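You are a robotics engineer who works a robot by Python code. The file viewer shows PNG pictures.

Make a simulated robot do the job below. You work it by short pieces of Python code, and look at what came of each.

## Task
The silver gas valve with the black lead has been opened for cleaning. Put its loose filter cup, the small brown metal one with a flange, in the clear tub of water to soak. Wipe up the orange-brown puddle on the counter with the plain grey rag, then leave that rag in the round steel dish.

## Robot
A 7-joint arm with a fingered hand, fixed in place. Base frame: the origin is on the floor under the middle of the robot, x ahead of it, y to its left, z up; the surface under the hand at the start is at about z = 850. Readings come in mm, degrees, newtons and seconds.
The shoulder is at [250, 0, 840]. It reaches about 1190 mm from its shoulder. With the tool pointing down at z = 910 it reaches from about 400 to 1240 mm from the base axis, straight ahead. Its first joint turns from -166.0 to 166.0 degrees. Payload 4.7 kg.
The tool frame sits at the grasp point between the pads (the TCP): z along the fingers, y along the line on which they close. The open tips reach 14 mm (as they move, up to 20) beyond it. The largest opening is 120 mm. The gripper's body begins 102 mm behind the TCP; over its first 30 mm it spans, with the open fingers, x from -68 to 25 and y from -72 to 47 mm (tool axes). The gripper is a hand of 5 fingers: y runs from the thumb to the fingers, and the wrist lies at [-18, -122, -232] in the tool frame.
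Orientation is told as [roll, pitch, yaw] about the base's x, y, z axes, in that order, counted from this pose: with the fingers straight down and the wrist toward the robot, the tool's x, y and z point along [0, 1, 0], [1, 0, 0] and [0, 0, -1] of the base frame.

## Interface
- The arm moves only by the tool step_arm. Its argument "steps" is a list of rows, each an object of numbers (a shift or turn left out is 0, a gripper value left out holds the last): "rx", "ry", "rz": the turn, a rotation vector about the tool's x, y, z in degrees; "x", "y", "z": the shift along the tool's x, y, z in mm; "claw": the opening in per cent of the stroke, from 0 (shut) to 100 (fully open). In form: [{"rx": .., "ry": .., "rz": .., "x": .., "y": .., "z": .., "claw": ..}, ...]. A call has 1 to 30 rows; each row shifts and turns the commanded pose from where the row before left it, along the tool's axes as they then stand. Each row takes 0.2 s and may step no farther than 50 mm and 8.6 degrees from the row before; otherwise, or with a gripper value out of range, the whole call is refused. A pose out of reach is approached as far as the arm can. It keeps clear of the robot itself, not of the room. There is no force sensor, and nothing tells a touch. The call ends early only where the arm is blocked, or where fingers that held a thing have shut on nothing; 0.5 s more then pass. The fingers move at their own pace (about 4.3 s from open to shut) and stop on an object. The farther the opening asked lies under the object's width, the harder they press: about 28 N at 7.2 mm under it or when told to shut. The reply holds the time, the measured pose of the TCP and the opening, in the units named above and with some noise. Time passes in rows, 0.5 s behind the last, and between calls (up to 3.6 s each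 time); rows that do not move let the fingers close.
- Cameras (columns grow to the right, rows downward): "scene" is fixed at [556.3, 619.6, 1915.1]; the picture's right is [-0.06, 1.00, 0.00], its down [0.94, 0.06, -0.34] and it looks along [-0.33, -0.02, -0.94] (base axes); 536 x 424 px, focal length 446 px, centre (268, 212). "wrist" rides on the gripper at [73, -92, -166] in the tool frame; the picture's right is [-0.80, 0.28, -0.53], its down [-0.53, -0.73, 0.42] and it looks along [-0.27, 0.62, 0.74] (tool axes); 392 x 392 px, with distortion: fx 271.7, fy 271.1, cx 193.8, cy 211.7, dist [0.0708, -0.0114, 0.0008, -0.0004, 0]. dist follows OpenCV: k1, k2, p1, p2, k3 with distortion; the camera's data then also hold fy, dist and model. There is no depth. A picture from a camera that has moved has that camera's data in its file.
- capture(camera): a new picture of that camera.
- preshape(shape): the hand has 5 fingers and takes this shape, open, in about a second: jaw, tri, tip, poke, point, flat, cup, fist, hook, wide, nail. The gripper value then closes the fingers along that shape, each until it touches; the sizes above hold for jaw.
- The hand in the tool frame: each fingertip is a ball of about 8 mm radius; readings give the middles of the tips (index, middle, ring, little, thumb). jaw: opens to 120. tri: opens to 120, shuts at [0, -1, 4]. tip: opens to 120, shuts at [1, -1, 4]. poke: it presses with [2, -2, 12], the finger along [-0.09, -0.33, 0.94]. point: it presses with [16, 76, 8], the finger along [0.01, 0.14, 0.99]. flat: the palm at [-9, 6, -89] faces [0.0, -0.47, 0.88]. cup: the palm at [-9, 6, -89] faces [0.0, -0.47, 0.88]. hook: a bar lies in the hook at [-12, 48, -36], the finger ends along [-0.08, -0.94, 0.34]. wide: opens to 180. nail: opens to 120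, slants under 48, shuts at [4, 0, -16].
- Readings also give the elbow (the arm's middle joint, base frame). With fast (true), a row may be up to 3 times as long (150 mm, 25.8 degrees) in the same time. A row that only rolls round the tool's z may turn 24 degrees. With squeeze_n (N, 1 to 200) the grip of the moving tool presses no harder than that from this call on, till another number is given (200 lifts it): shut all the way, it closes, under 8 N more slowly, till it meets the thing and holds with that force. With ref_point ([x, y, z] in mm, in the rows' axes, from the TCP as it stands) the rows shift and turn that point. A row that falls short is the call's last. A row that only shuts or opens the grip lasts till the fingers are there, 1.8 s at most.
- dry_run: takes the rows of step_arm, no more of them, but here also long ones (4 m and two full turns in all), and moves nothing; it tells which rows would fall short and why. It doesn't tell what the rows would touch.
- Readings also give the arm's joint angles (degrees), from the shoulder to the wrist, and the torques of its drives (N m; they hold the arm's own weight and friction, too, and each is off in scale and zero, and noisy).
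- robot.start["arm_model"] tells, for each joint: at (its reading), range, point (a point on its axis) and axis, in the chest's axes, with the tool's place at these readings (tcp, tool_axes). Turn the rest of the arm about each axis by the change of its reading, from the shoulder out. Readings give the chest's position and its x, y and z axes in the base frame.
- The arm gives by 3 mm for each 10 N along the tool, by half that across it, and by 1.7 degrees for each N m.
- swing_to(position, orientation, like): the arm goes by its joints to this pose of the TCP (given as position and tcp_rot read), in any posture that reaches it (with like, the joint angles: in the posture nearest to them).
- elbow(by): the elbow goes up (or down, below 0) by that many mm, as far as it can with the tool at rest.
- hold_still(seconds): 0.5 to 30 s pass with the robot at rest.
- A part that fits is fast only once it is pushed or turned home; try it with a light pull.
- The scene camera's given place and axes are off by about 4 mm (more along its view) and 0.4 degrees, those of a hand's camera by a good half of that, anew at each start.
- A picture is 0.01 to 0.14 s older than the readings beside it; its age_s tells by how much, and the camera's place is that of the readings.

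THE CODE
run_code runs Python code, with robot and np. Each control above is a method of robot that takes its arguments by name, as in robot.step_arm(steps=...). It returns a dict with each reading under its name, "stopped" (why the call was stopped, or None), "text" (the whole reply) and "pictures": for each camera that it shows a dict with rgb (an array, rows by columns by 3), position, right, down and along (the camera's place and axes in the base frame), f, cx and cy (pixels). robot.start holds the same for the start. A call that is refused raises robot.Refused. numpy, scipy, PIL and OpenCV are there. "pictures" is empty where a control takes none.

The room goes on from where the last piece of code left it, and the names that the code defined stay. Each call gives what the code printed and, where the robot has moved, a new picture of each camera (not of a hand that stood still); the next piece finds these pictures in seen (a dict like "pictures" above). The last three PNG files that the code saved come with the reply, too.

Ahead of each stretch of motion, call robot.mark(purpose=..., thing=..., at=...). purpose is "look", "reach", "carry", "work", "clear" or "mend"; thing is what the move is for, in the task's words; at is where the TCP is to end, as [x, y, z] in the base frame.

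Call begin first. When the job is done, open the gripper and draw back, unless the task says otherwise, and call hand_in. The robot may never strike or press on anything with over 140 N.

Request:
begin()

```text
The code runs in /workdir/runs/start0.
time: 0.0
position: [426.4, 281.0, 1207.8]
tcp_rot: [0.0, -0.1, 0.0]
grip_width: 119.7
shape: jaw
fingertips: [[7.2, 68.3, 4.3], [-13.0, 68.0, 4.9], [-32.8, 69.8, 0.0], [-51.1, 67.1, -22.1], [-0.4, -69.4, 2.8]]
joint angles: [-78.5, -22.8, 0.9, 99.7, -36.2, 92.9, 73.6]
joint torques: [-0.93, -2.39, -11.24, -14.02, -1.31, -0.45, 0.11]
elbow: [223.7, -141.2, 1307.6]
chest position: [250.5, -0.4, 840.5]
chest axes: [[1.0, 0.0004, -0.0001], [-0.0004, 1.0, 0.0], [0.0001, 0.0, 1.0]]
at 0 s; pictures: scene, wrist
```

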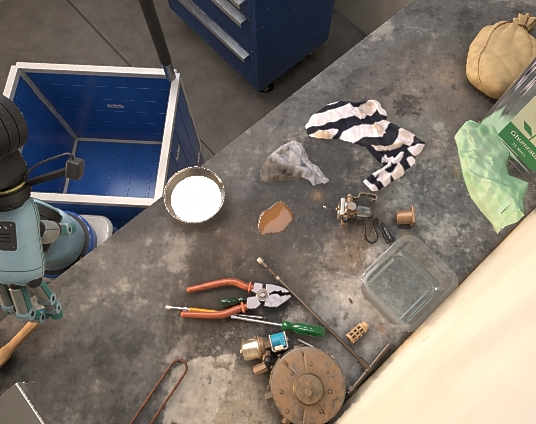

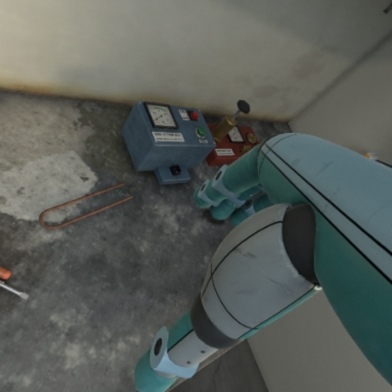

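```python
from PIL import Image
import cv2
s=robot.start
print({k:v for k,v in s.items() if k not in('pictures','text')})
for c,p in s['pictures'].items():
    print(c,{k:v for k,v in p.items() if k!='rgb'})
im=s['pictures']['scene']['rgb']
Image.fromarray(im).resize((536*3,424*3),Image.BICUBIC).save('a.png')
Image.fromarray(im[120:340,240:470]).resize((230*6,220*6),Image.BICUBIC).save('b.png')
```

```text
{'stopped': None, 'time': 0.0, 'position': [426.4, 281.0, 1207.8], 'tcp_rot': [0.0, -0.1, 0.0], 'grip_width': 119.7, 'shape': 'jaw', 'fingertips': [[7.2, 68.3, 4.3], [-13.0, 68.0, 4.9], [-32.8, 69.8, 0.0], [-51.1, 67.1, -22.1], [-0.4, -69.4, 2.8]], 'joint angles': [-78.5, -22.8, 0.9, 99.7, -36.2, 92.9, 73.6], 'joint torques': [-0.93, -2.39, -11.24, -14.02, -1.31, -0.45, 0.11], 'elbow': [223.7, -141.2, 1307.6], 'chest position': [250.5, -0.4, 840.5], 'chest axes': [[1.0, 0.0004, -0.0001], [-0.0004, 1.0, 0.0], [0.0001, 0.0, 1.0]], 'arm_model': {'at': [-78.53, -22.76, 0.88, 99.74, -36.19, 92.9, 73.59], 'range': [[-164.0, 164.0], [-84.0, 118.0], [-26.0, 95.0], [2.0, 147.0], [-164.0, 164.0], [-115.0, 115.0], [-172.0, 172.0]], 'point': [[-0.1, 0.0, -159.9], [-0.1, 0.0, 0.1], [-18.8, -92.5, 224.9], [-29.1, -142.9, 467.0], [-4.0, -19.1, 537.7], [53.2, 262.7, 599.5], [95.3, 262.7, 543.6]], 'axis': [[0.0001, 0.0, -1.0], [-0.98, 0.1988, -0.0001], [-0.98, 0.1988, -0.0001], [-0.98, 0.1988, -0.0001], [0.1944, 0.9581, 0.2103], [-0.7662, 0.2822, -0.5774], [0.6019, 0.0003, -0.7986]], 'slides': [False, False, False, False, False, False, False], 'tcp': [175.7, 280.6, 367.2], 'tool_axes': [[-0.0004, 1.0, 0.0001], [1.0, 0.0004, 0.0001], [0.0001, 0.0001, -1.0]]}}
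scene {'position': array([ 556.3,  619.6, 1915.1]), 'right': array([-0.0588,  0.9983,  0.    ]), 'down': array([ 0.9406,  0.0554, -0.3351]), 'along': array([-0.3345, -0.0197, -0.9422]), 'f': 445.9, 'cx': 268.0, 'cy': 212.0, 'age_s': 0.068}
wrist {'position': array([ 333.8,  352.9, 1373.8]), 'right': array([ 0.2806, -0.8037,  0.5248]), 'down': array([-0.7322, -0.5328, -0.4243]), 'along': array([ 0.6207, -0.2652, -0.7379]), 'f': 271.7, 'cx': 193.8, 'cy': 211.7, 'fy': 271.1, 'dist': array([ 0.0708, -0.0114,  0.0008, -0.0004,  0.    ]), 'model': 'radial', 'age_s': 0.091}
at 0 s; pictures: a.png, b.png
```

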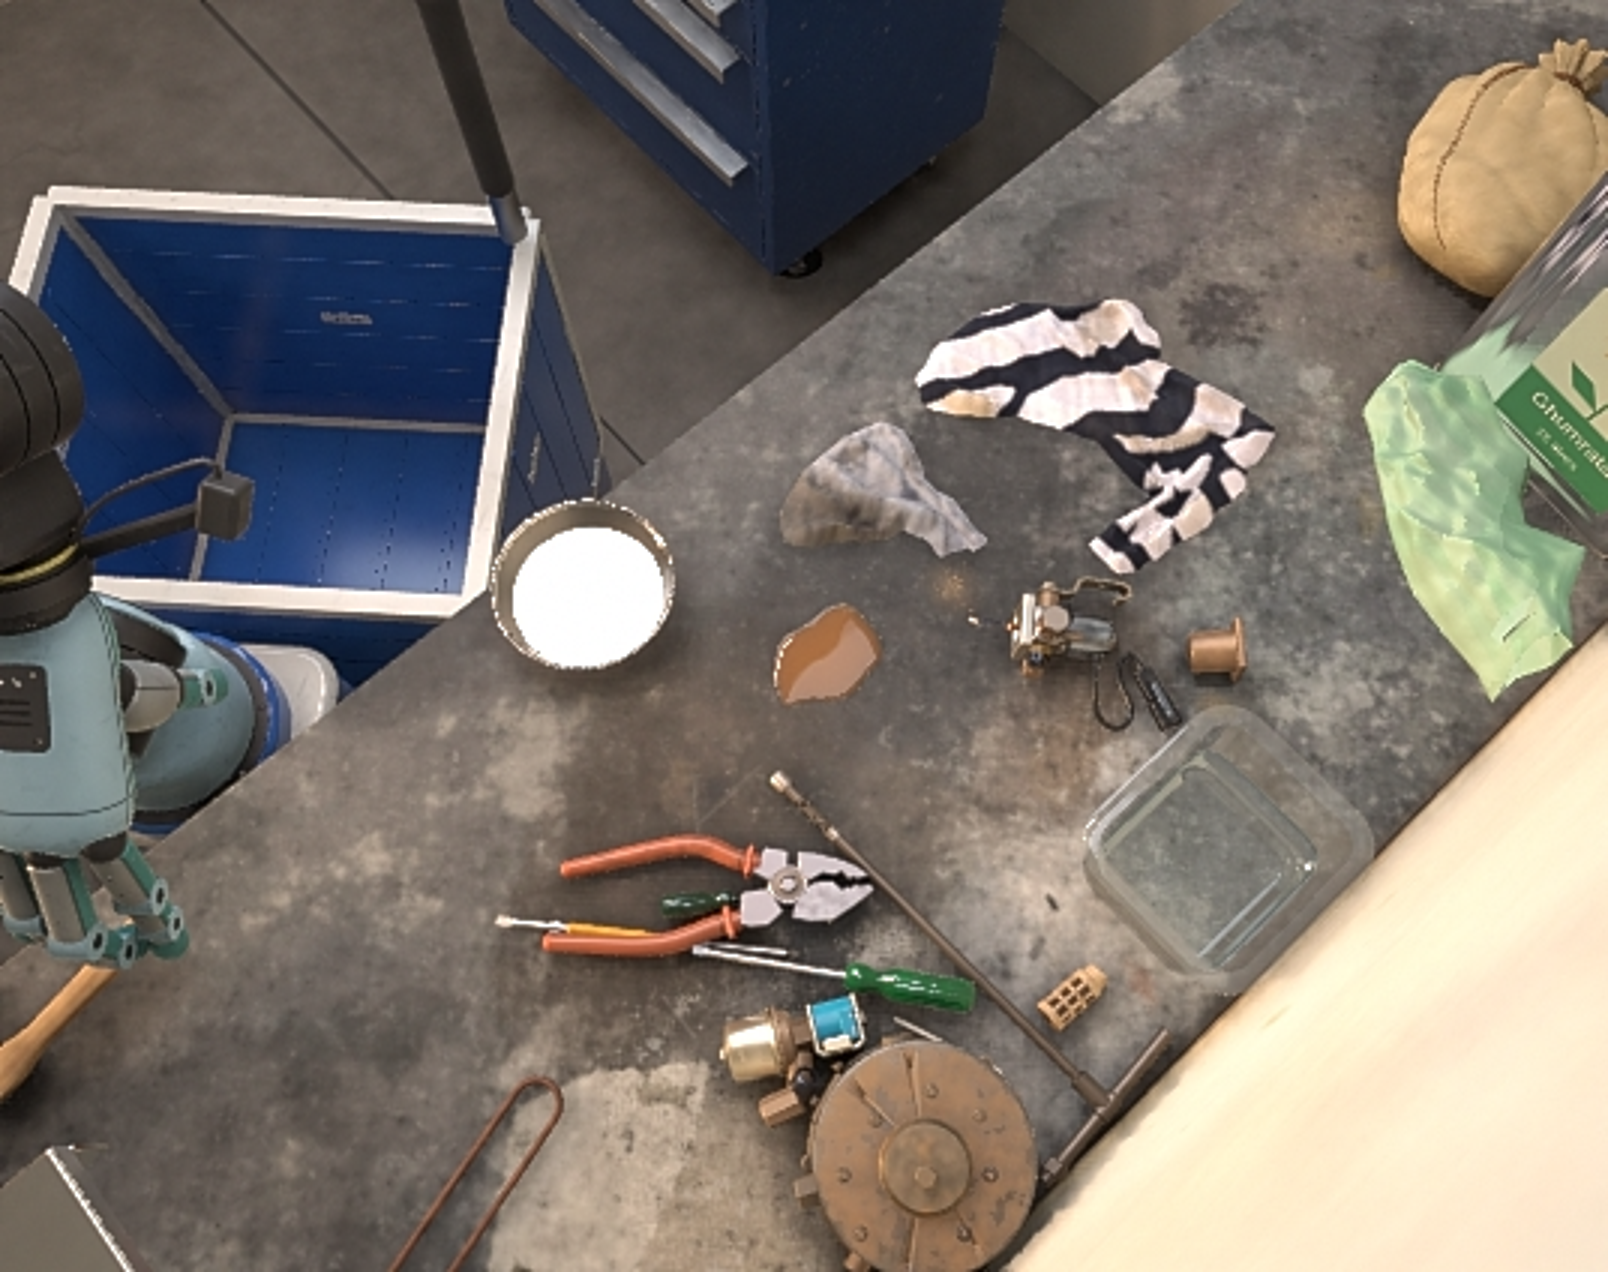

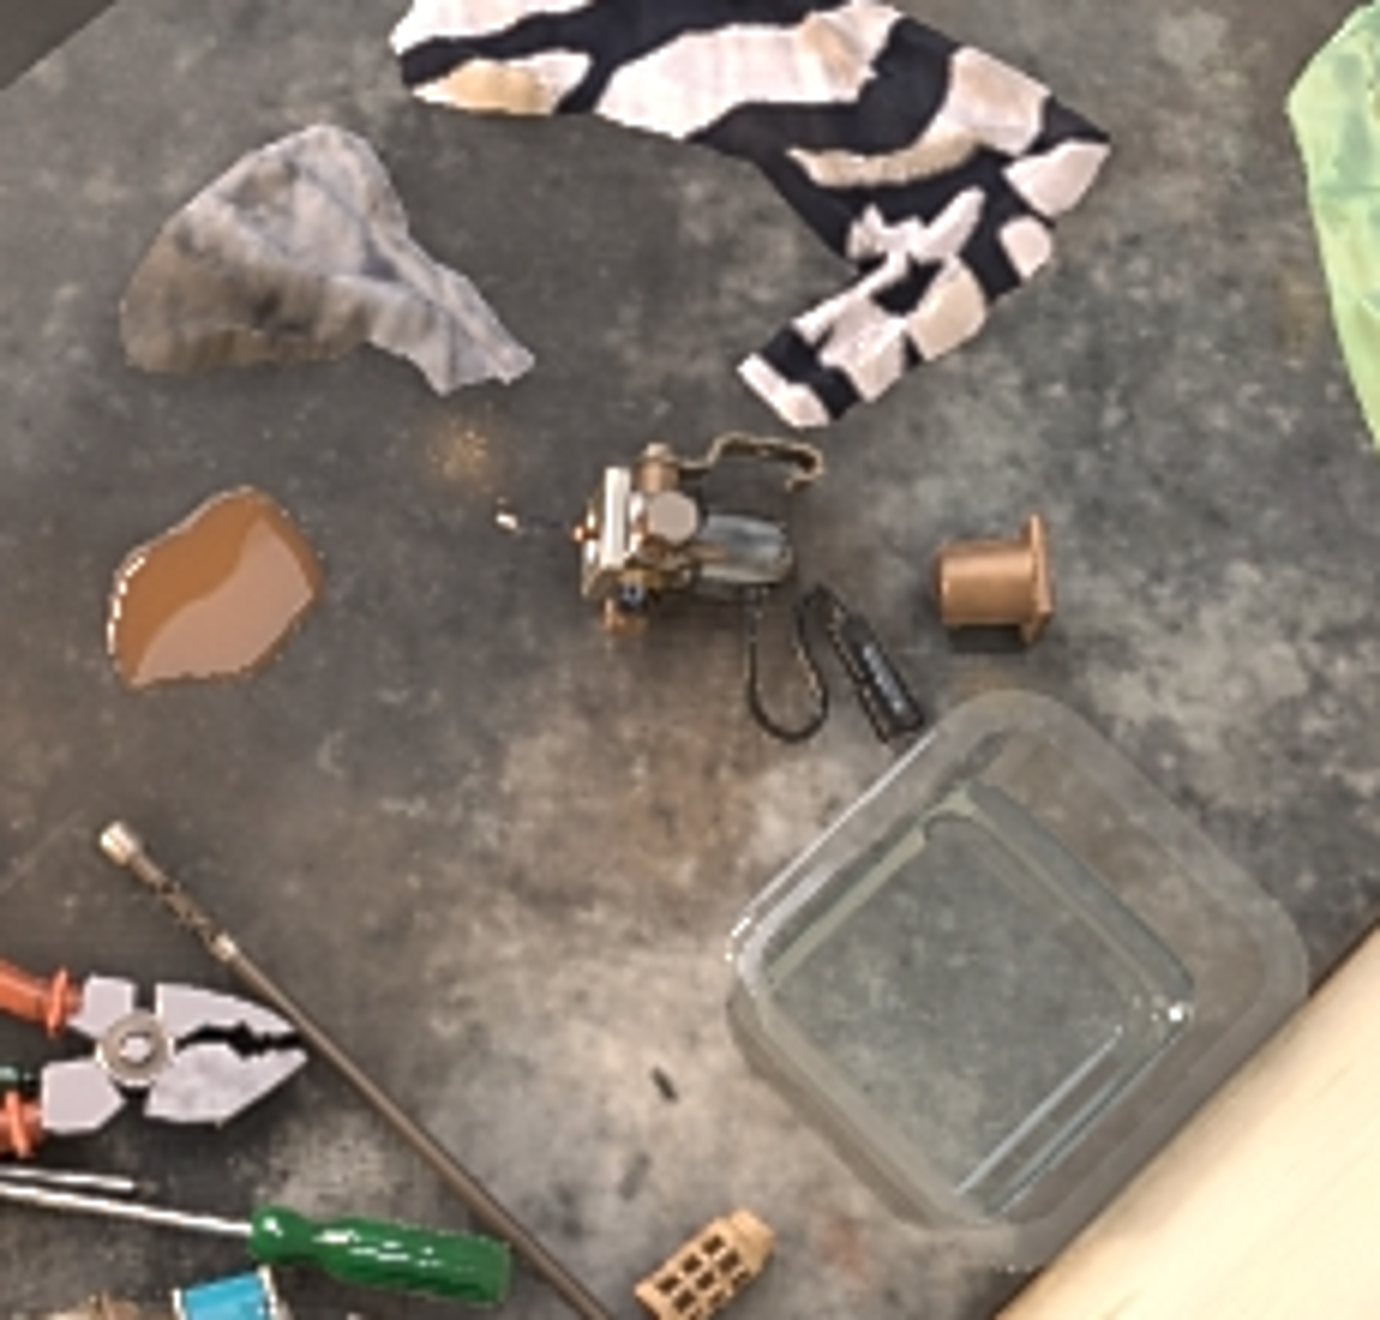

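```python
from scipy.spatial.transform import Rotation as Rot
np.set_printoptions(precision=1,suppress=True)
def ray(p,u,v):
    if 'dist' in p:
        K=np.array([[p['f'],0,p['cx']],[0,p['fy'],p['cy']],[0,0,1]])
        x,y=cv2.undistortPoints(np.array([[[u,v]]],float),K,np.array(p['dist']))[0,0]
    else:
        x=(u-p['cx'])/p['f'];y=(v-p['cy'])/p['f']
    d=np.array(p['along'])+x*np.array(p['right'])+y*np.array(p['down'])
    return np.array(p['position']),d/np.linalg.norm(d)
def onz(p,u,v,z=850):
    o,d=ray(p,u,v);return o+d*(z-o[2])/d[2]
def proj(p,P):
    P=np.atleast_2d(np.array(P,float))-np.array(p['position'])
    c=np.stack([P@p['right'],P@p['down'],P@p['along']],1)
    if 'dist' in p:
        K=np.array([[p['f'],0,p['cx']],[0,p['fy'],p['cy']],[0,0,1]])
        return cv2.projectPoints(c,np.zeros(3),np.zeros(3),K,np.array(p['dist']))[0][:,0]
    return c[:,:2]/c[:,2:]*p['f']+[p['cx'],p['cy']]
def tri(obs):
    A=np.zeros((3,3));b=np.zeros(3);R=[]
    for p,u,v in obs:
        o,d=ray(p,u,v);M=np.eye(3)-np.outer(d,d);A+=M;b+=M@o;R.append((o,M))
    X=np.linalg.solve(A,b);return X,[round(float(np.linalg.norm(M@(X-o))),1) for o,M in R]
S0=s['pictures']['scene'];W0=s['pictures']['wrist']
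for n,(u,v,z) in dict(cup=(404,217,868),cupL=(396,217,868),cupR=(415,216,868),fl1=(412.5,206,872),fl2=(412,227.5,872),tub=(403,286,850),tubT=(409,235,920),tubL=(361,280,920),tubR=(458,283,920),tubB=(407,325,920),
  pud=(276,218,850),pud1=(281,201,850),pud2=(294,216,850),pud3=(261,235,850),pud4=(258,220,850),pud5=(281,233,850),rag=(290,162,860),ragT=(294,141,855),ragL=(261,180,850),ragR=(329,181,850),dish=(196,198,850),dishrim=(194,195,890),valve=(350,209,870),valveL=(324,206,860),
  wall1=(335,424,850),wall2=(536,207,850),edge1=(215,155,850),edge2=(415,0,850),edge3=(115,233,850),rod=(259,260,855)).items():
    print(n,onz(S0,u,v,z))
caps=[robot.capture(camera='scene') for i in range(8)]
print(caps[0].keys(),caps[-1]['time'])
avg=np.mean([c['pictures']['scene']['rgb'].astype(float) for c in caps],0)
S0avg=avg.astype(np.uint8)
def crop(im,x0,y0,x1,y1,k,name):
    Image.fromarray(im[y0:y1,x0:x1]).resize(((x1-x0)*k,(y1-y0)*k),Image.LANCZOS).save(name)
crop(S0avg,315,180,435,260,11,'a.png')
crop(S0avg,245,130,340,245,10,'b.png')
crop(W0['rgb'],0,0,392,392,3,'c.png')
```

```text
cup [177.9 935.5 868. ]
cupL [179.  915.7 868. ]
cupR [173.6 962.9 868. ]
fl1 [148.9 956.7 872. ]
fl2 [205.5 952.7 872. ]
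tub [346.9 931.  850. ]
tubT [240.4 929.5 920. ]
tubL [352.6 816.9 920. ]
tubR [ 346.6 1033.9  920. ]
tubB [445.4 915.6 920. ]
pud [193.  618.4 850. ]
pud1 [146.4 628.8 850. ]
pud2 [185.  663.6 850. ]
pud3 [239.9 583.5 850. ]
pud4 [201.  573.4 850. ]
pud5 [231.7 633.  850. ]
rag [ 39.8 646.8 860. ]
ragT [-25.4 655.  855. ]
ragL [ 91. 574. 850.]
ragR [ 83.5 750.6 850. ]
dish [151.  410.8 850. ]
dishrim [158.6 412.8 890. ]
valve [165.3 801.4 870. ]
valveL [157.4 737.7 860. ]
wall1 [656.7 771.1 850. ]
wall2 [ 124.6 1277.5  850. ]
edge1 [ 26.  447.4 850. ]
edge2 [-533.6 1004.7  850. ]
edge3 [256.1 219.8 850. ]
rod [304.8 582.9 855. ]
Traceback (most recent call last):
  File "code2", line 32, in <module>
    print(caps[0].keys(),caps[-1]['time'])
                         ~~~~~~~~^^^^^^^^
KeyError: 'time'
at 0 s; pictures: none, as the robot has not moved
```

```python
print(caps[0].keys(),caps[0]['text'])
avg=np.mean([c['pictures']['scene']['rgb'].astype(float) for c in caps],0)
S0avg=avg.astype(np.uint8)
def crop(im,x0,y0,x1,y1,k,name):
    Image.fromarray(im[y0:y1,x0:x1]).resize(((x1-x0)*k,(y1-y0)*k),Image.LANCZOS).save(name)
crop(S0avg,315,180,435,260,11,'a.png')
crop(S0avg,245,130,340,245,10,'b.png')
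crop(W0['rgb'],0,0,392,392,3,'c.png')
```

```text
dict_keys(['stopped', 'text', 'taken', 'pictures']) taken
at 0 s; pictures: a.png, b.png, c.png
```

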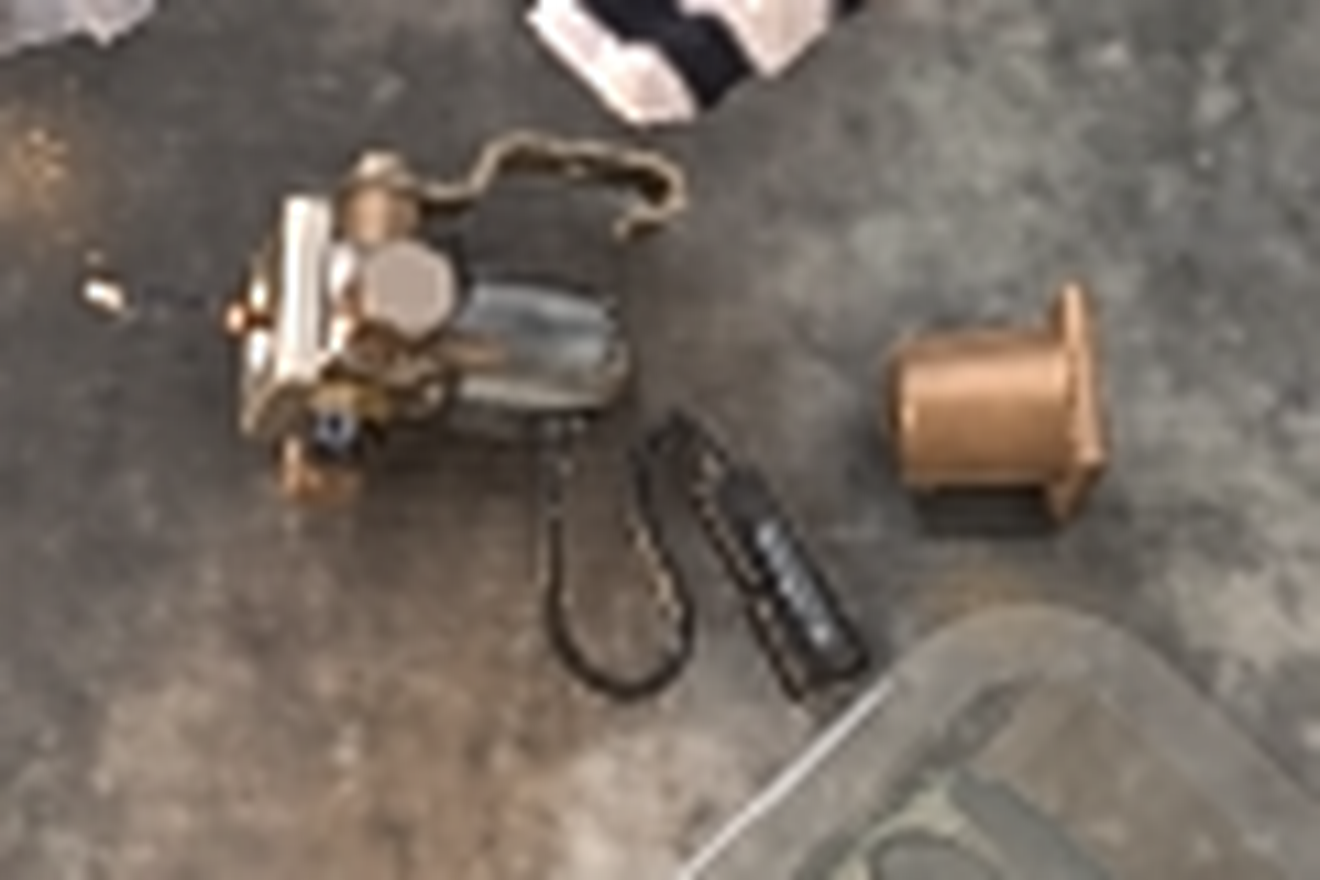

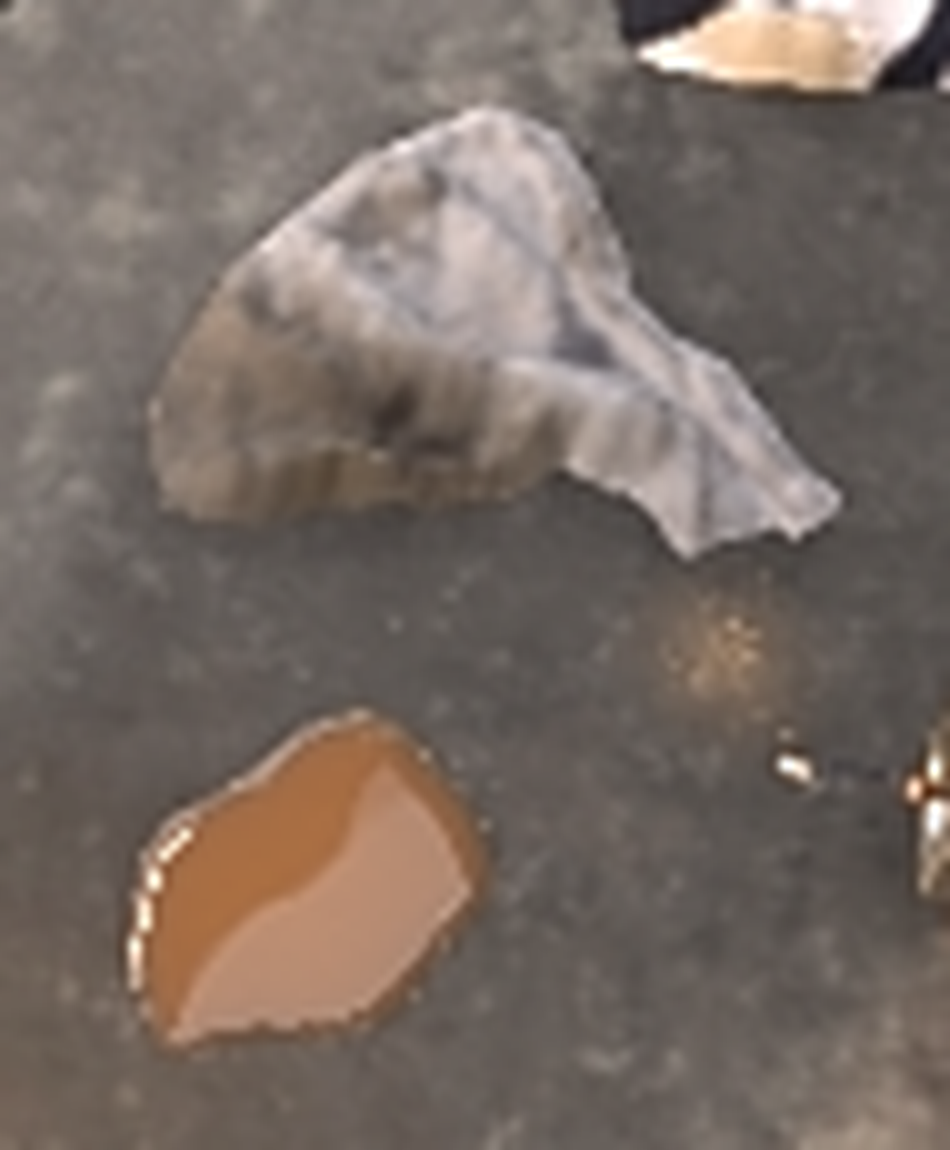

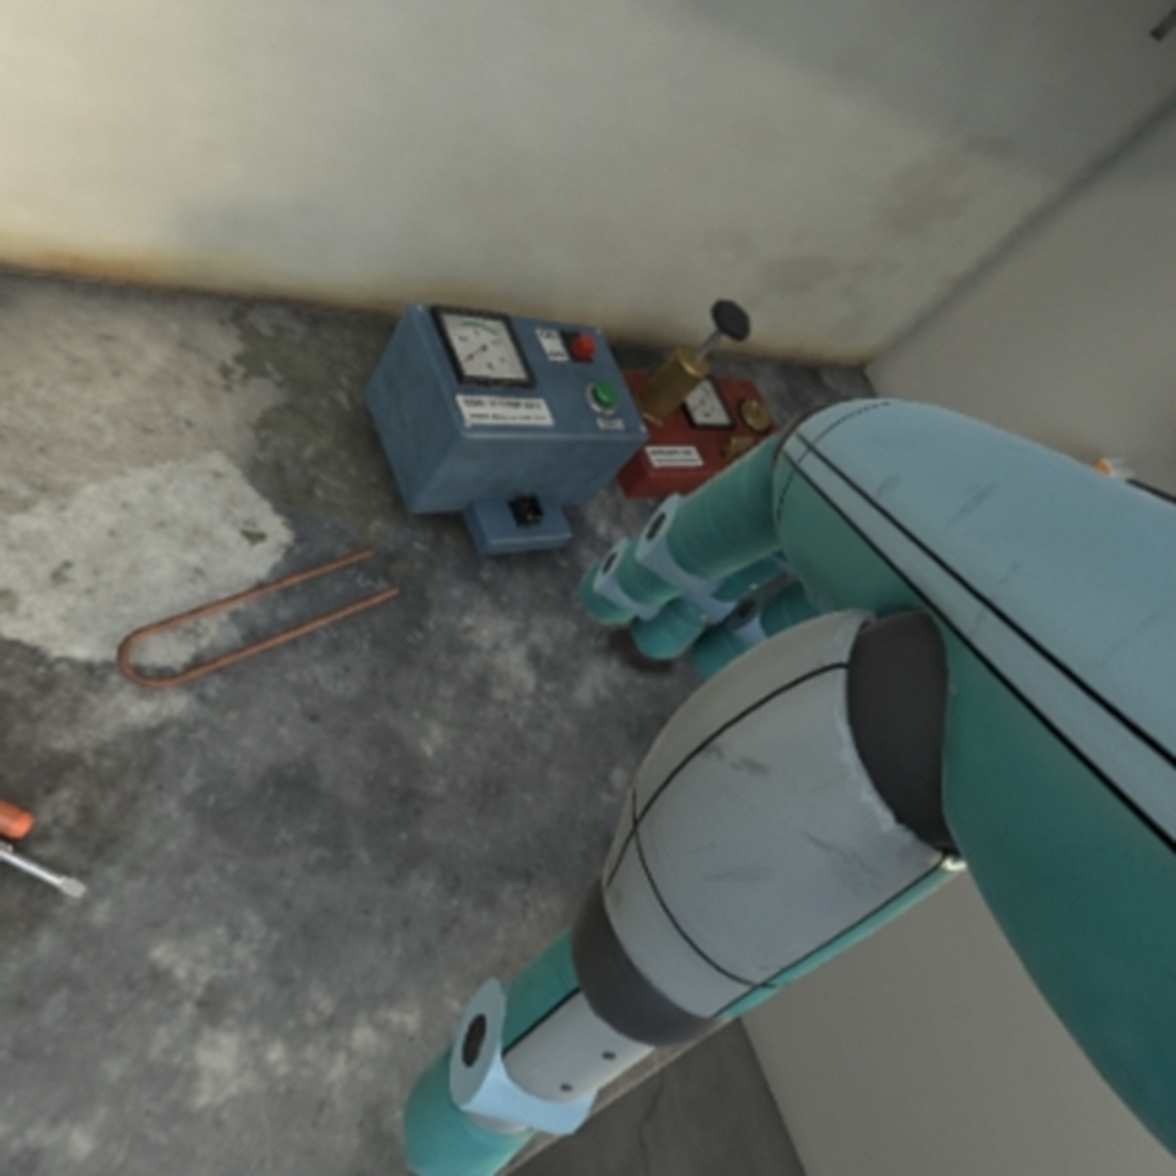

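```python
print(tri([(S0,500/3-.33,920/3-.33),(W0,80/3-.33,890/3-.33)]))
print(tri([(S0,546/3-.33,943/3-.33),(W0,28/3-.33,826/3-.33)]))
print(tri([(S0,550/3-.33,1082/3-.33),(W0,122/3-.33,665/3-.33)]))
R0=np.array([[0,1,0],[1,0,0],[0,0,-1]],float).T
def RPY(r,p,y): return Rot.from_euler('xyz',[r,p,y],degrees=True).as_matrix()@R0
def toRPY(R): return Rot.from_matrix(R@R0.T).as_euler('xyz',degrees=True)
cmd={'p':np.array([426.2,280.8,1207.7]),'R':RPY(0,0,0),'c':100.}
def rows_from(poses,start=None):
    st=start or cmd
    p,R=st['p'].copy(),st['R'].copy();rows=[]
    for q,Q,c in poses:
        d=R.T@(np.array(q)-p);rv=Rot.from_matrix(R.T@Q).as_rotvec(degrees=True)
        r=dict(x=float(d[0]),y=float(d[1]),z=float(d[2]),rx=float(rv[0]),ry=float(rv[1]),rz=float(rv[2]))
        if c is not None:r['claw']=float(c)
        rows.append(r);p=np.array(q,float);R=Q
    return rows
from scipy.interpolate import PchipInterpolator,CubicSpline
from scipy.spatial.transform import Slerp
def path(wps,n,ease=0.7,start=None):
    # wps: list of (pos,rpy,claw); smooth path through them, n rows
    st=start or cmd
    P=np.array([st['p']]+[w[0] for w in wps],float)
    Rs=Rot.from_matrix([st['R']]+[RPY(*w[1]) for w in wps])
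    C=[st['c']]
    for w in wps:C.append(C[-1] if w[2] is None else w[2])
    ang=np.degrees((Rs[:-1].inv()*Rs[1:]).magnitude())
    L=np.r_[0,np.cumsum(np.maximum(np.maximum(np.linalg.norm(np.diff(P,axis=0),axis=1),ang*5.8),1e-3))]
    f=PchipInterpolator(L,P);sl=Slerp(L,Rs)
    t=np.arange(1,n+1)/n;u=np.clip(((1-ease)*t+ease*(3*t*t-2*t**3))*L[-1],0,L[-1])
    ch=any(w[2] is not None for w in wps)
    return [(f(a),sl(a).as_matrix(),float(np.interp(a,L,C)) if ch else None) for a in u]
last=s
def show(r):
    print({k:r.get(k) for k in('stopped','time','position','tcp_rot','grip_width','fingertips','joint angles','joint torques','elbow')})
def go(poses,**kw):
    global last
    r=robot.step_arm(steps=rows_from(poses),**kw)
    cmd['p']=np.array(poses[-1][0],float);cmd['R']=poses[-1][1]
    for q in poses:
        if q[2] is not None:cmd['c']=q[2]
    last=r;show(r);print('cmd',cmd['p'],toRPY(cmd['R']),'err',np.array(r['position'])-cmd['p'])
    if r['stopped']:print(r['text'])
    return r
AM=s['arm_model']
def fk(q):
    pts=np.array(AM['point']+[AM['tcp']],float);ax=np.array(AM['axis'],float);T=np.array(AM['tool_axes']).T
    for i in range(7):
        M=Rot.from_rotvec(ax[i]/np.linalg.norm(ax[i])*np.radians(q[i]-AM['at'][i])).as_matrix()
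        pts[i+1:]=(pts[i+1:]-pts[i])@M.T+pts[i];ax[i+1:]=ax[i+1:]@M.T;T=M@T
    return pts+np.array(s['chest position']),ax,T
ps=path([((230,700,1110),(0,0,2),None),((165,932,990),(0,0,3),55)],22)
print(max(np.linalg.norm([r['x'],r['y'],r['z']]) for r in rows_from(ps)))
d=robot.dry_run(steps=rows_from(ps+[((177,933,872),RPY(0,0,3),None),((177,933,990),RPY(0,0,3),None),((347,925,990),RPY(0,0,3),None),((347,925,890),RPY(0,0,3),None)]))
print(d)
```

```text
(array([431.3, 376.6, 873.1]), [0.9, 0.9])
(array([447.1, 414.4, 876.3]), [1.2, 1.2])
(array([545.9, 430.1, 871.8]), [0.2, 0.2])
44.889418951008956
{'stopped': None, 'text': 'would fall short: row 17, 18, 19, 20, 21, 22, 23, 24, 25, 26 (row 17: joint 6 at its end (1 is at the shoulder); short by 22.0 mm and 0.0 degrees; no clear posture reaches the last pose from here; it does with the tool turned by [30.0, 2.0, 0.0] degrees about the base axes)\nfingertips at the last pose, as now bent (base frame): [[414.0, 935.0, 885.0], [415.0, 915.0, 884.0], [417.0, 895.0, 889.0], [416.0, 877.0, 911.0], [277.0, 921.0, 886.0]]', 'would fall short': 'row 17, 18, 19, 20, 21, 22, 23, 24, 25, 26 (row 17: joint 6 at its end (1 is at the shoulder); short by 22.0 mm and 0.0 degrees; no clear posture reaches the last pose from here; it does with the tool turned by [30.0, 2.0, 0.0] degrees about the base axes)', 'fingertips at the last pose, as now bent (base frame)': [[414.0, 935.0, 885.0], [415.0, 915.0, 884.0], [417.0, 895.0, 889.0], [416.0, 877.0, 911.0], [277.0, 921.0, 886.0]], 'pictures': {}}
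at 0 s; pictures: scene, wrist
```

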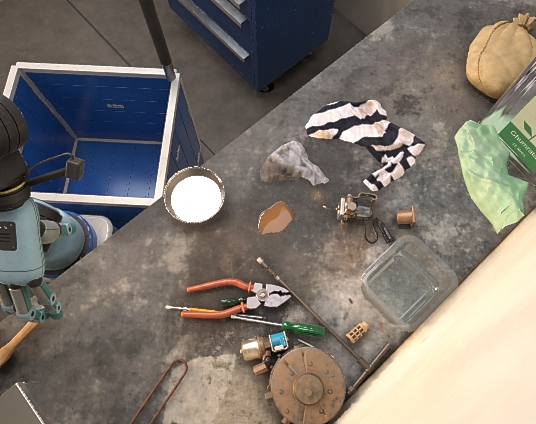

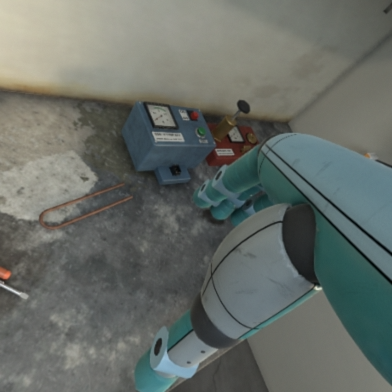

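```python
from scipy.optimize import least_squares
def avgcap(cam,n=6):
    cs=[robot.capture(camera=cam)['pictures'][cam] for i in range(n)]
    p=dict(cs[-1]);p['rgb']=np.mean([c['rgb'].astype(float) for c in cs],0).astype(np.uint8)
    for k in('position','right','down','along'):p[k]=np.mean([c[k] for c in cs],0)
    return p
W0=avgcap('wrist');S0=dict(S0);S0['rgb']=S0avg
def ortho(p,x0,x1,y0,y1,z,res=1.):
    xs=np.arange(x0,x1,res);ys=np.arange(y0,y1,res)
    X,Y=np.meshgrid(xs,ys,indexing='ij')
    uv=proj(p,np.stack([X.ravel(),Y.ravel(),np.full(X.size,z)],1)).reshape(X.shape+(2,)).astype(np.float32)
    return cv2.remap(p['rgb'],uv[...,0],uv[...,1],cv2.INTER_CUBIC)
def hp(a,s1=2,s2=12):
    g=a.astype(np.float32).mean(2);return cv2.GaussianBlur(g,(0,0),s1)-cv2.GaussianBlur(g,(0,0),s2)
for box in[(330,520,250,360),(560,640,430,520),(300,400,300,400)]:
    res=[]
    for z in range(840,890,2):
        a=hp(ortho(S0,*box,z));b=hp(ortho(W0,*box,z));res.append((round(float(np.corrcoef(a.ravel(),b.ravel())[0,1]),2),z))
    print(box,sorted(res)[::-1][:3])
lo=np.array(AM['range'])[:,0];hi=np.array(AM['range'])[:,1]
def ik(p,R,q0=None):
    q0=np.array(q0 if q0 is not None else [-90,30,10,70,-30,60,60],float)
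    def f(q):
        pts,ax,T=fk(q)
        return np.r_[pts[-1]-p,Rot.from_matrix(T@R.T).as_rotvec(degrees=True)*5,(q-(lo+hi)/2)/(hi-lo)*0.5]
    r=least_squares(f,np.clip(q0,lo+1,hi-1),bounds=(lo,hi))
    return r.x,np.linalg.norm(r.fun[:6])
for rpy in[(0,0,3),(10,0,3),(20,0,3),(30,0,3),(40,0,3),(20,20,3),(0,0,30),(0,0,45),(0,0,60),(0,0,93),(0,0,183),(-20,0,183)]:
    for P in[(185,928,888),(352,920,910),(270,925,1000)]:
        q,e=ik(np.array(P),RPY(*rpy));print(rpy,P,q,round(e,1))
```

```text
(330, 520, 250, 360) [(0.38, 872), (0.38, 870), (0.37, 874)]
(560, 640, 430, 520) [(0.5, 862), (0.49, 864), (0.48, 860)]
(300, 400, 300, 400) [(0.18, 870), (0.18, 868), (0.18, 866)]
(0, 0, 3) (185, 928, 888) [-101.8   72.9   -9.9   15.5  -37.9  100.6   90.6] 29.0
(0, 0, 3) (352, 920, 910) [-91.3  71.3  -9.9  15.5 -37.6  97.5  81. ] 14.8
(0, 0, 3) (270, 925, 1000) [-96.7  66.3  -9.9  15.5 -38.9 100.5  82.7] 46.4
(10, 0, 3) (185, 928, 888) [-102.1   68.7   -5.7   17.6  -38.2   94.9   97.5] 0.0
(10, 0, 3) (352, 920, 910) [-91.2  52.9   6.5  28.1 -37.   82.9  93.1] 0.0
(10, 0, 3) (270, 925, 1000) [-96.7  66.   -9.9  15.5 -38.1  96.6  88. ] 16.8
(20, 0, 3) (185, 928, 888) [-102.5   47.4   12.4   34.7  -41.    76.8  112.8] 0.0
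(20, 0, 3) (352, 920, 910) [-91.1  40.2  16.   40.  -39.7  68.1 105. ] 0.0
(20, 0, 3) (270, 925, 1000) [-96.8  48.9   5.6  27.2 -38.5  82.9 100.1] 0.0
(30, 0, 3) (185, 928, 888) [-102.9   38.    19.8   44.   -46.9   64.8  125.9] 0.0
(30, 0, 3) (352, 920, 910) [-91.   31.9  22.4  48.4 -45.2  55.8 117.4] 0.0
(30, 0, 3) (270, 925, 1000) [-96.9  36.   15.5  39.5 -42.5  68.4 113. ] 0.0
(40, 0, 3) (185, 928, 888) [-103.3   31.5   25.5   50.7  -55.9   55.6  140.7] 0.0
(40, 0, 3) (352, 920, 910) [-90.9  25.7  28.   54.5 -54.5  45.7 132.5] 0.0
(40, 0, 3) (270, 925, 1000) [-97.1  27.9  21.9  47.7 -49.4  57.  126.6] 0.0
(20, 20, 3) (185, 928, 888) [-97.1  45.7  11.6  35.4 -20.   73.  107.3] 0.0
(20, 20, 3) (352, 920, 910) [-85.5  43.1  12.2  36.6 -16.7  70.1  95.5] 0.0
(20, 20, 3) (270, 925, 1000) [-91.2  53.7  -0.1  22.4 -17.5  86.9  96.3] 0.0
(0, 0, 30) (185, 928, 888) [-100.8   56.5    4.5   26.   -35.1   81.    72.7] 0.0
(0, 0, 30) (352, 920, 910) [-89.7  48.5   9.3  31.7 -33.   72.7  64.7] 0.0
(0, 0, 30) (270, 925, 1000) [-95.2  65.3  -9.9  15.5 -33.2  90.1  59.3] 8.9
(0, 0, 45) (185, 928, 888) [-99.5  46.6  11.7  34.7 -32.2  67.   62.1] 0.0
(0, 0, 45) (352, 920, 910) [-88.1  41.8  13.7  37.9 -28.1  60.9  51.3] 0.0
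(0, 0, 45) (270, 925, 1000) [-93.8  51.9   1.9  24.1 -27.6  77.2  48.9] 0.0
(0, 0, 60) (185, 928, 888) [-97.8  41.1  15.2  39.9 -26.4  56.   47.3] 0.0
(0, 0, 60) (352, 920, 910) [-86.   38.2  15.8  41.5 -19.6  52.1  33.6] 0.0
(0, 0, 60) (270, 925, 1000) [-91.8  44.2   7.5  30.6 -20.3  66.4  34.8] 0.0
(0, 0, 93) (185, 928, 888) [-92.9  38.   16.7  43.3   0.1  45.   -0.1] 0.0
(0, 0, 93) (352, 920, 910) [-81.   38.6  15.4  41.3   9.6  48.7 -15.9] 0.0
(0, 0, 93) (270, 925, 1000) [-86.9  42.3   8.7  32.5   4.3  59.7  -7.1] 0.0
(0, 0, 183) (185, 928, 888) [-86.3  73.2  -9.9  15.5  38.   96.2 -89.5] 51.7
(0, 0, 183) (352, 920, 910) [-76.2  71.9  -9.9  15.5  37.9 101.  -97.3] 69.1
(0, 0, 183) (270, 925, 1000) [-80.9  66.8  -9.9  15.5  39.2 100.2 -90.4] 85.0
(-20, 0, 183) (185, 928, 888) [ -86.    59.6    2.8   23.7   39.6   81.6 -105.3] 0.0
(-20, 0, 183) (352, 920, 910) [ -75.2   71.8   -9.9   15.5   41.3   93.7 -108.1] 11.0
(-20, 0, 183) (270, 925, 1000) [ -80.4   66.3   -9.9   15.5   40.7   92.5 -101.1] 26.3
at 0 s; pictures: none, as the robot has not moved
```

```python
print(onz(S0,404.5,216.5,888))
ps=path([((250,660,1140),(-5,0,58),None),((178,918,1000),(-10,0,93),64)],21)
ps=[(p,R,100-36*min(1,(i+1)/18)) for i,(p,R,c) in enumerate(ps)]
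rw=rows_from(ps)
print(max(np.linalg.norm([r['x'],r['y'],r['z']]) for r in rw),max(np.linalg.norm([r['rx'],r['ry'],r['rz']]) for r in rw))
d=robot.dry_run(steps=rows_from(ps+[((184,930,888),RPY(-10,0,93),None)]));print(d['text'])
if 'row' not in d.get('would fall short',''):
    robot.mark(purpose='reach',thing='filter cup',at=[184,930,890])
    show(robot.preshape(shape='tri'))
    go(ps)
```

```text
[183.7 930.8 888. ]
45.42648578784849 6.406884759349187
every row is in reach
fingertips at the last pose, as now bent (base frame): [[174.0, 997.0, 882.0], [193.0, 998.0, 885.0], [212.0, 1000.0, 893.0], [226.0, 999.0, 918.0], [188.0, 861.0, 884.0]]
{'stopped': None, 'time': 0.9, 'position': [426.5, 280.8, 1207.9], 'tcp_rot': [0.0, -0.1, 0.0], 'grip_width': 118.4, 'fingertips': [[9.7, 67.9, 4.2], [-10.7, 67.9, 5.3], [-29.7, -7.9, -63.0], [-43.7, -10.1, -66.4], [-0.1, -69.0, 2.1]], 'joint angles': [-78.6, -22.8, 0.9, 99.7, -36.2, 92.9, 73.6], 'joint torques': [-0.77, -2.34, -11.12, -14.11, -1.28, -0.51, 0.09], 'elbow': [223.7, -141.2, 1307.6]}
{'stopped': None, 'time': 5.8, 'position': [177.8, 918.0, 999.6], 'tcp_rot': [-10.3, -0.2, 93.2], 'grip_width': 77.4, 'fingertips': [[10.4, 46.6, 5.1], [-10.0, 46.9, 5.1], [-29.9, -7.8, -66.4], [-43.4, -10.1, -74.5], [0.3, -48.4, 3.7]], 'joint angles': [-96.4, 44.1, 0.2, 42.0, -12.1, 57.1, 3.0], 'joint torques': [-0.45, -41.84, -28.52, -15.41, -0.13, -1.45, 0.17], 'elbow': [207.7, 367.9, 1159.4]}
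cmd [ 178.  918. 1000.] [-10.   0.  93.] err [-0.2  0.  -0.4]
at 6 s; pictures: scene, wrist
```

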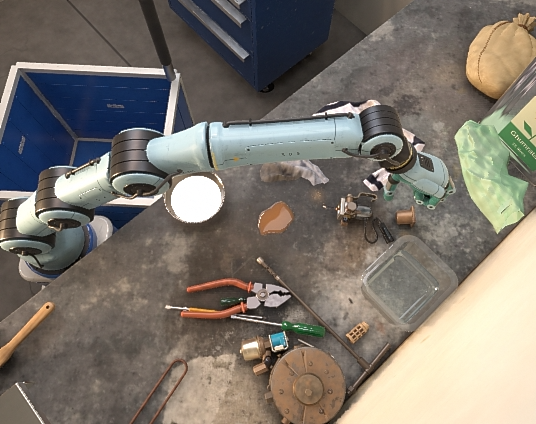

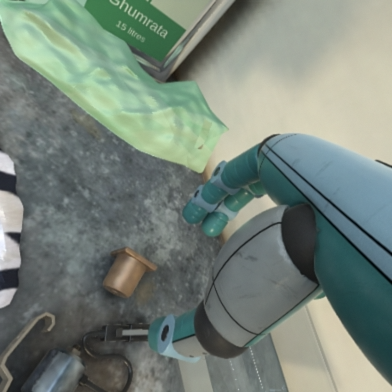

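```python
W1=avgcap('wrist');S1=avgcap('scene')
crop(W1['rgb'],85,230,175,310,13,'a.png')
crop(W1['rgb'],0,200,392,392,4,'b.png')
crop(S1['rgb'],350,150,470,340,7,'c.png')
def match(pa,pb,box,z):
    a=hp(ortho(pa,*box,z),1.5,10);b=hp(ortho(pb,box[0]-15,box[1]+15,box[2]-15,box[3]+15,z),1.5,10)
    m=cv2.matchTemplate(b,a,cv2.TM_CCOEFF_NORMED);i,j=np.unravel_index(m.argmax(),m.shape)
    c=np.array([(box[0]+box[1])/2,(box[2]+box[3])/2,z])
    X,e=tri([(pa,*proj(pa,c)[0]),(pb,*proj(pb,c+[i-15,j-15,0])[0])])
    return round(float(m.max()),2),(i-15,j-15),X,e
for box in[(60,140,970,1040),(140,220,980,1060),(120,200,1060,1110),(100,150,890,960),(0,80,1000,1050)]:
    print(box,match(S0,W1,box,868))
```

```text
(60, 140, 970, 1040) (0.91, (np.int64(-3), np.int64(4)), array([  98. , 1007.5,  866.7]), [2.2, 2.2])
(140, 220, 980, 1060) (0.9, (np.int64(-7), np.int64(3)), array([ 176. , 1025.3,  860.7]), [2.6, 2.6])
(120, 200, 1060, 1110) (0.79, (np.int64(-6), np.int64(-1)), array([ 156.4, 1089.4,  860.7]), [1.2, 1.2])
(100, 150, 890, 960) (0.83, (np.int64(-4), np.int64(7)), array([122.1, 930. , 863.5]), [3.6, 3.6])
(0, 80, 1000, 1050) (0.89, (np.int64(0), np.int64(3)), array([  41.2, 1024.2,  871.9]), [0.9, 0.9])
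at 6 s; pictures: a.png, b.png, c.png
```

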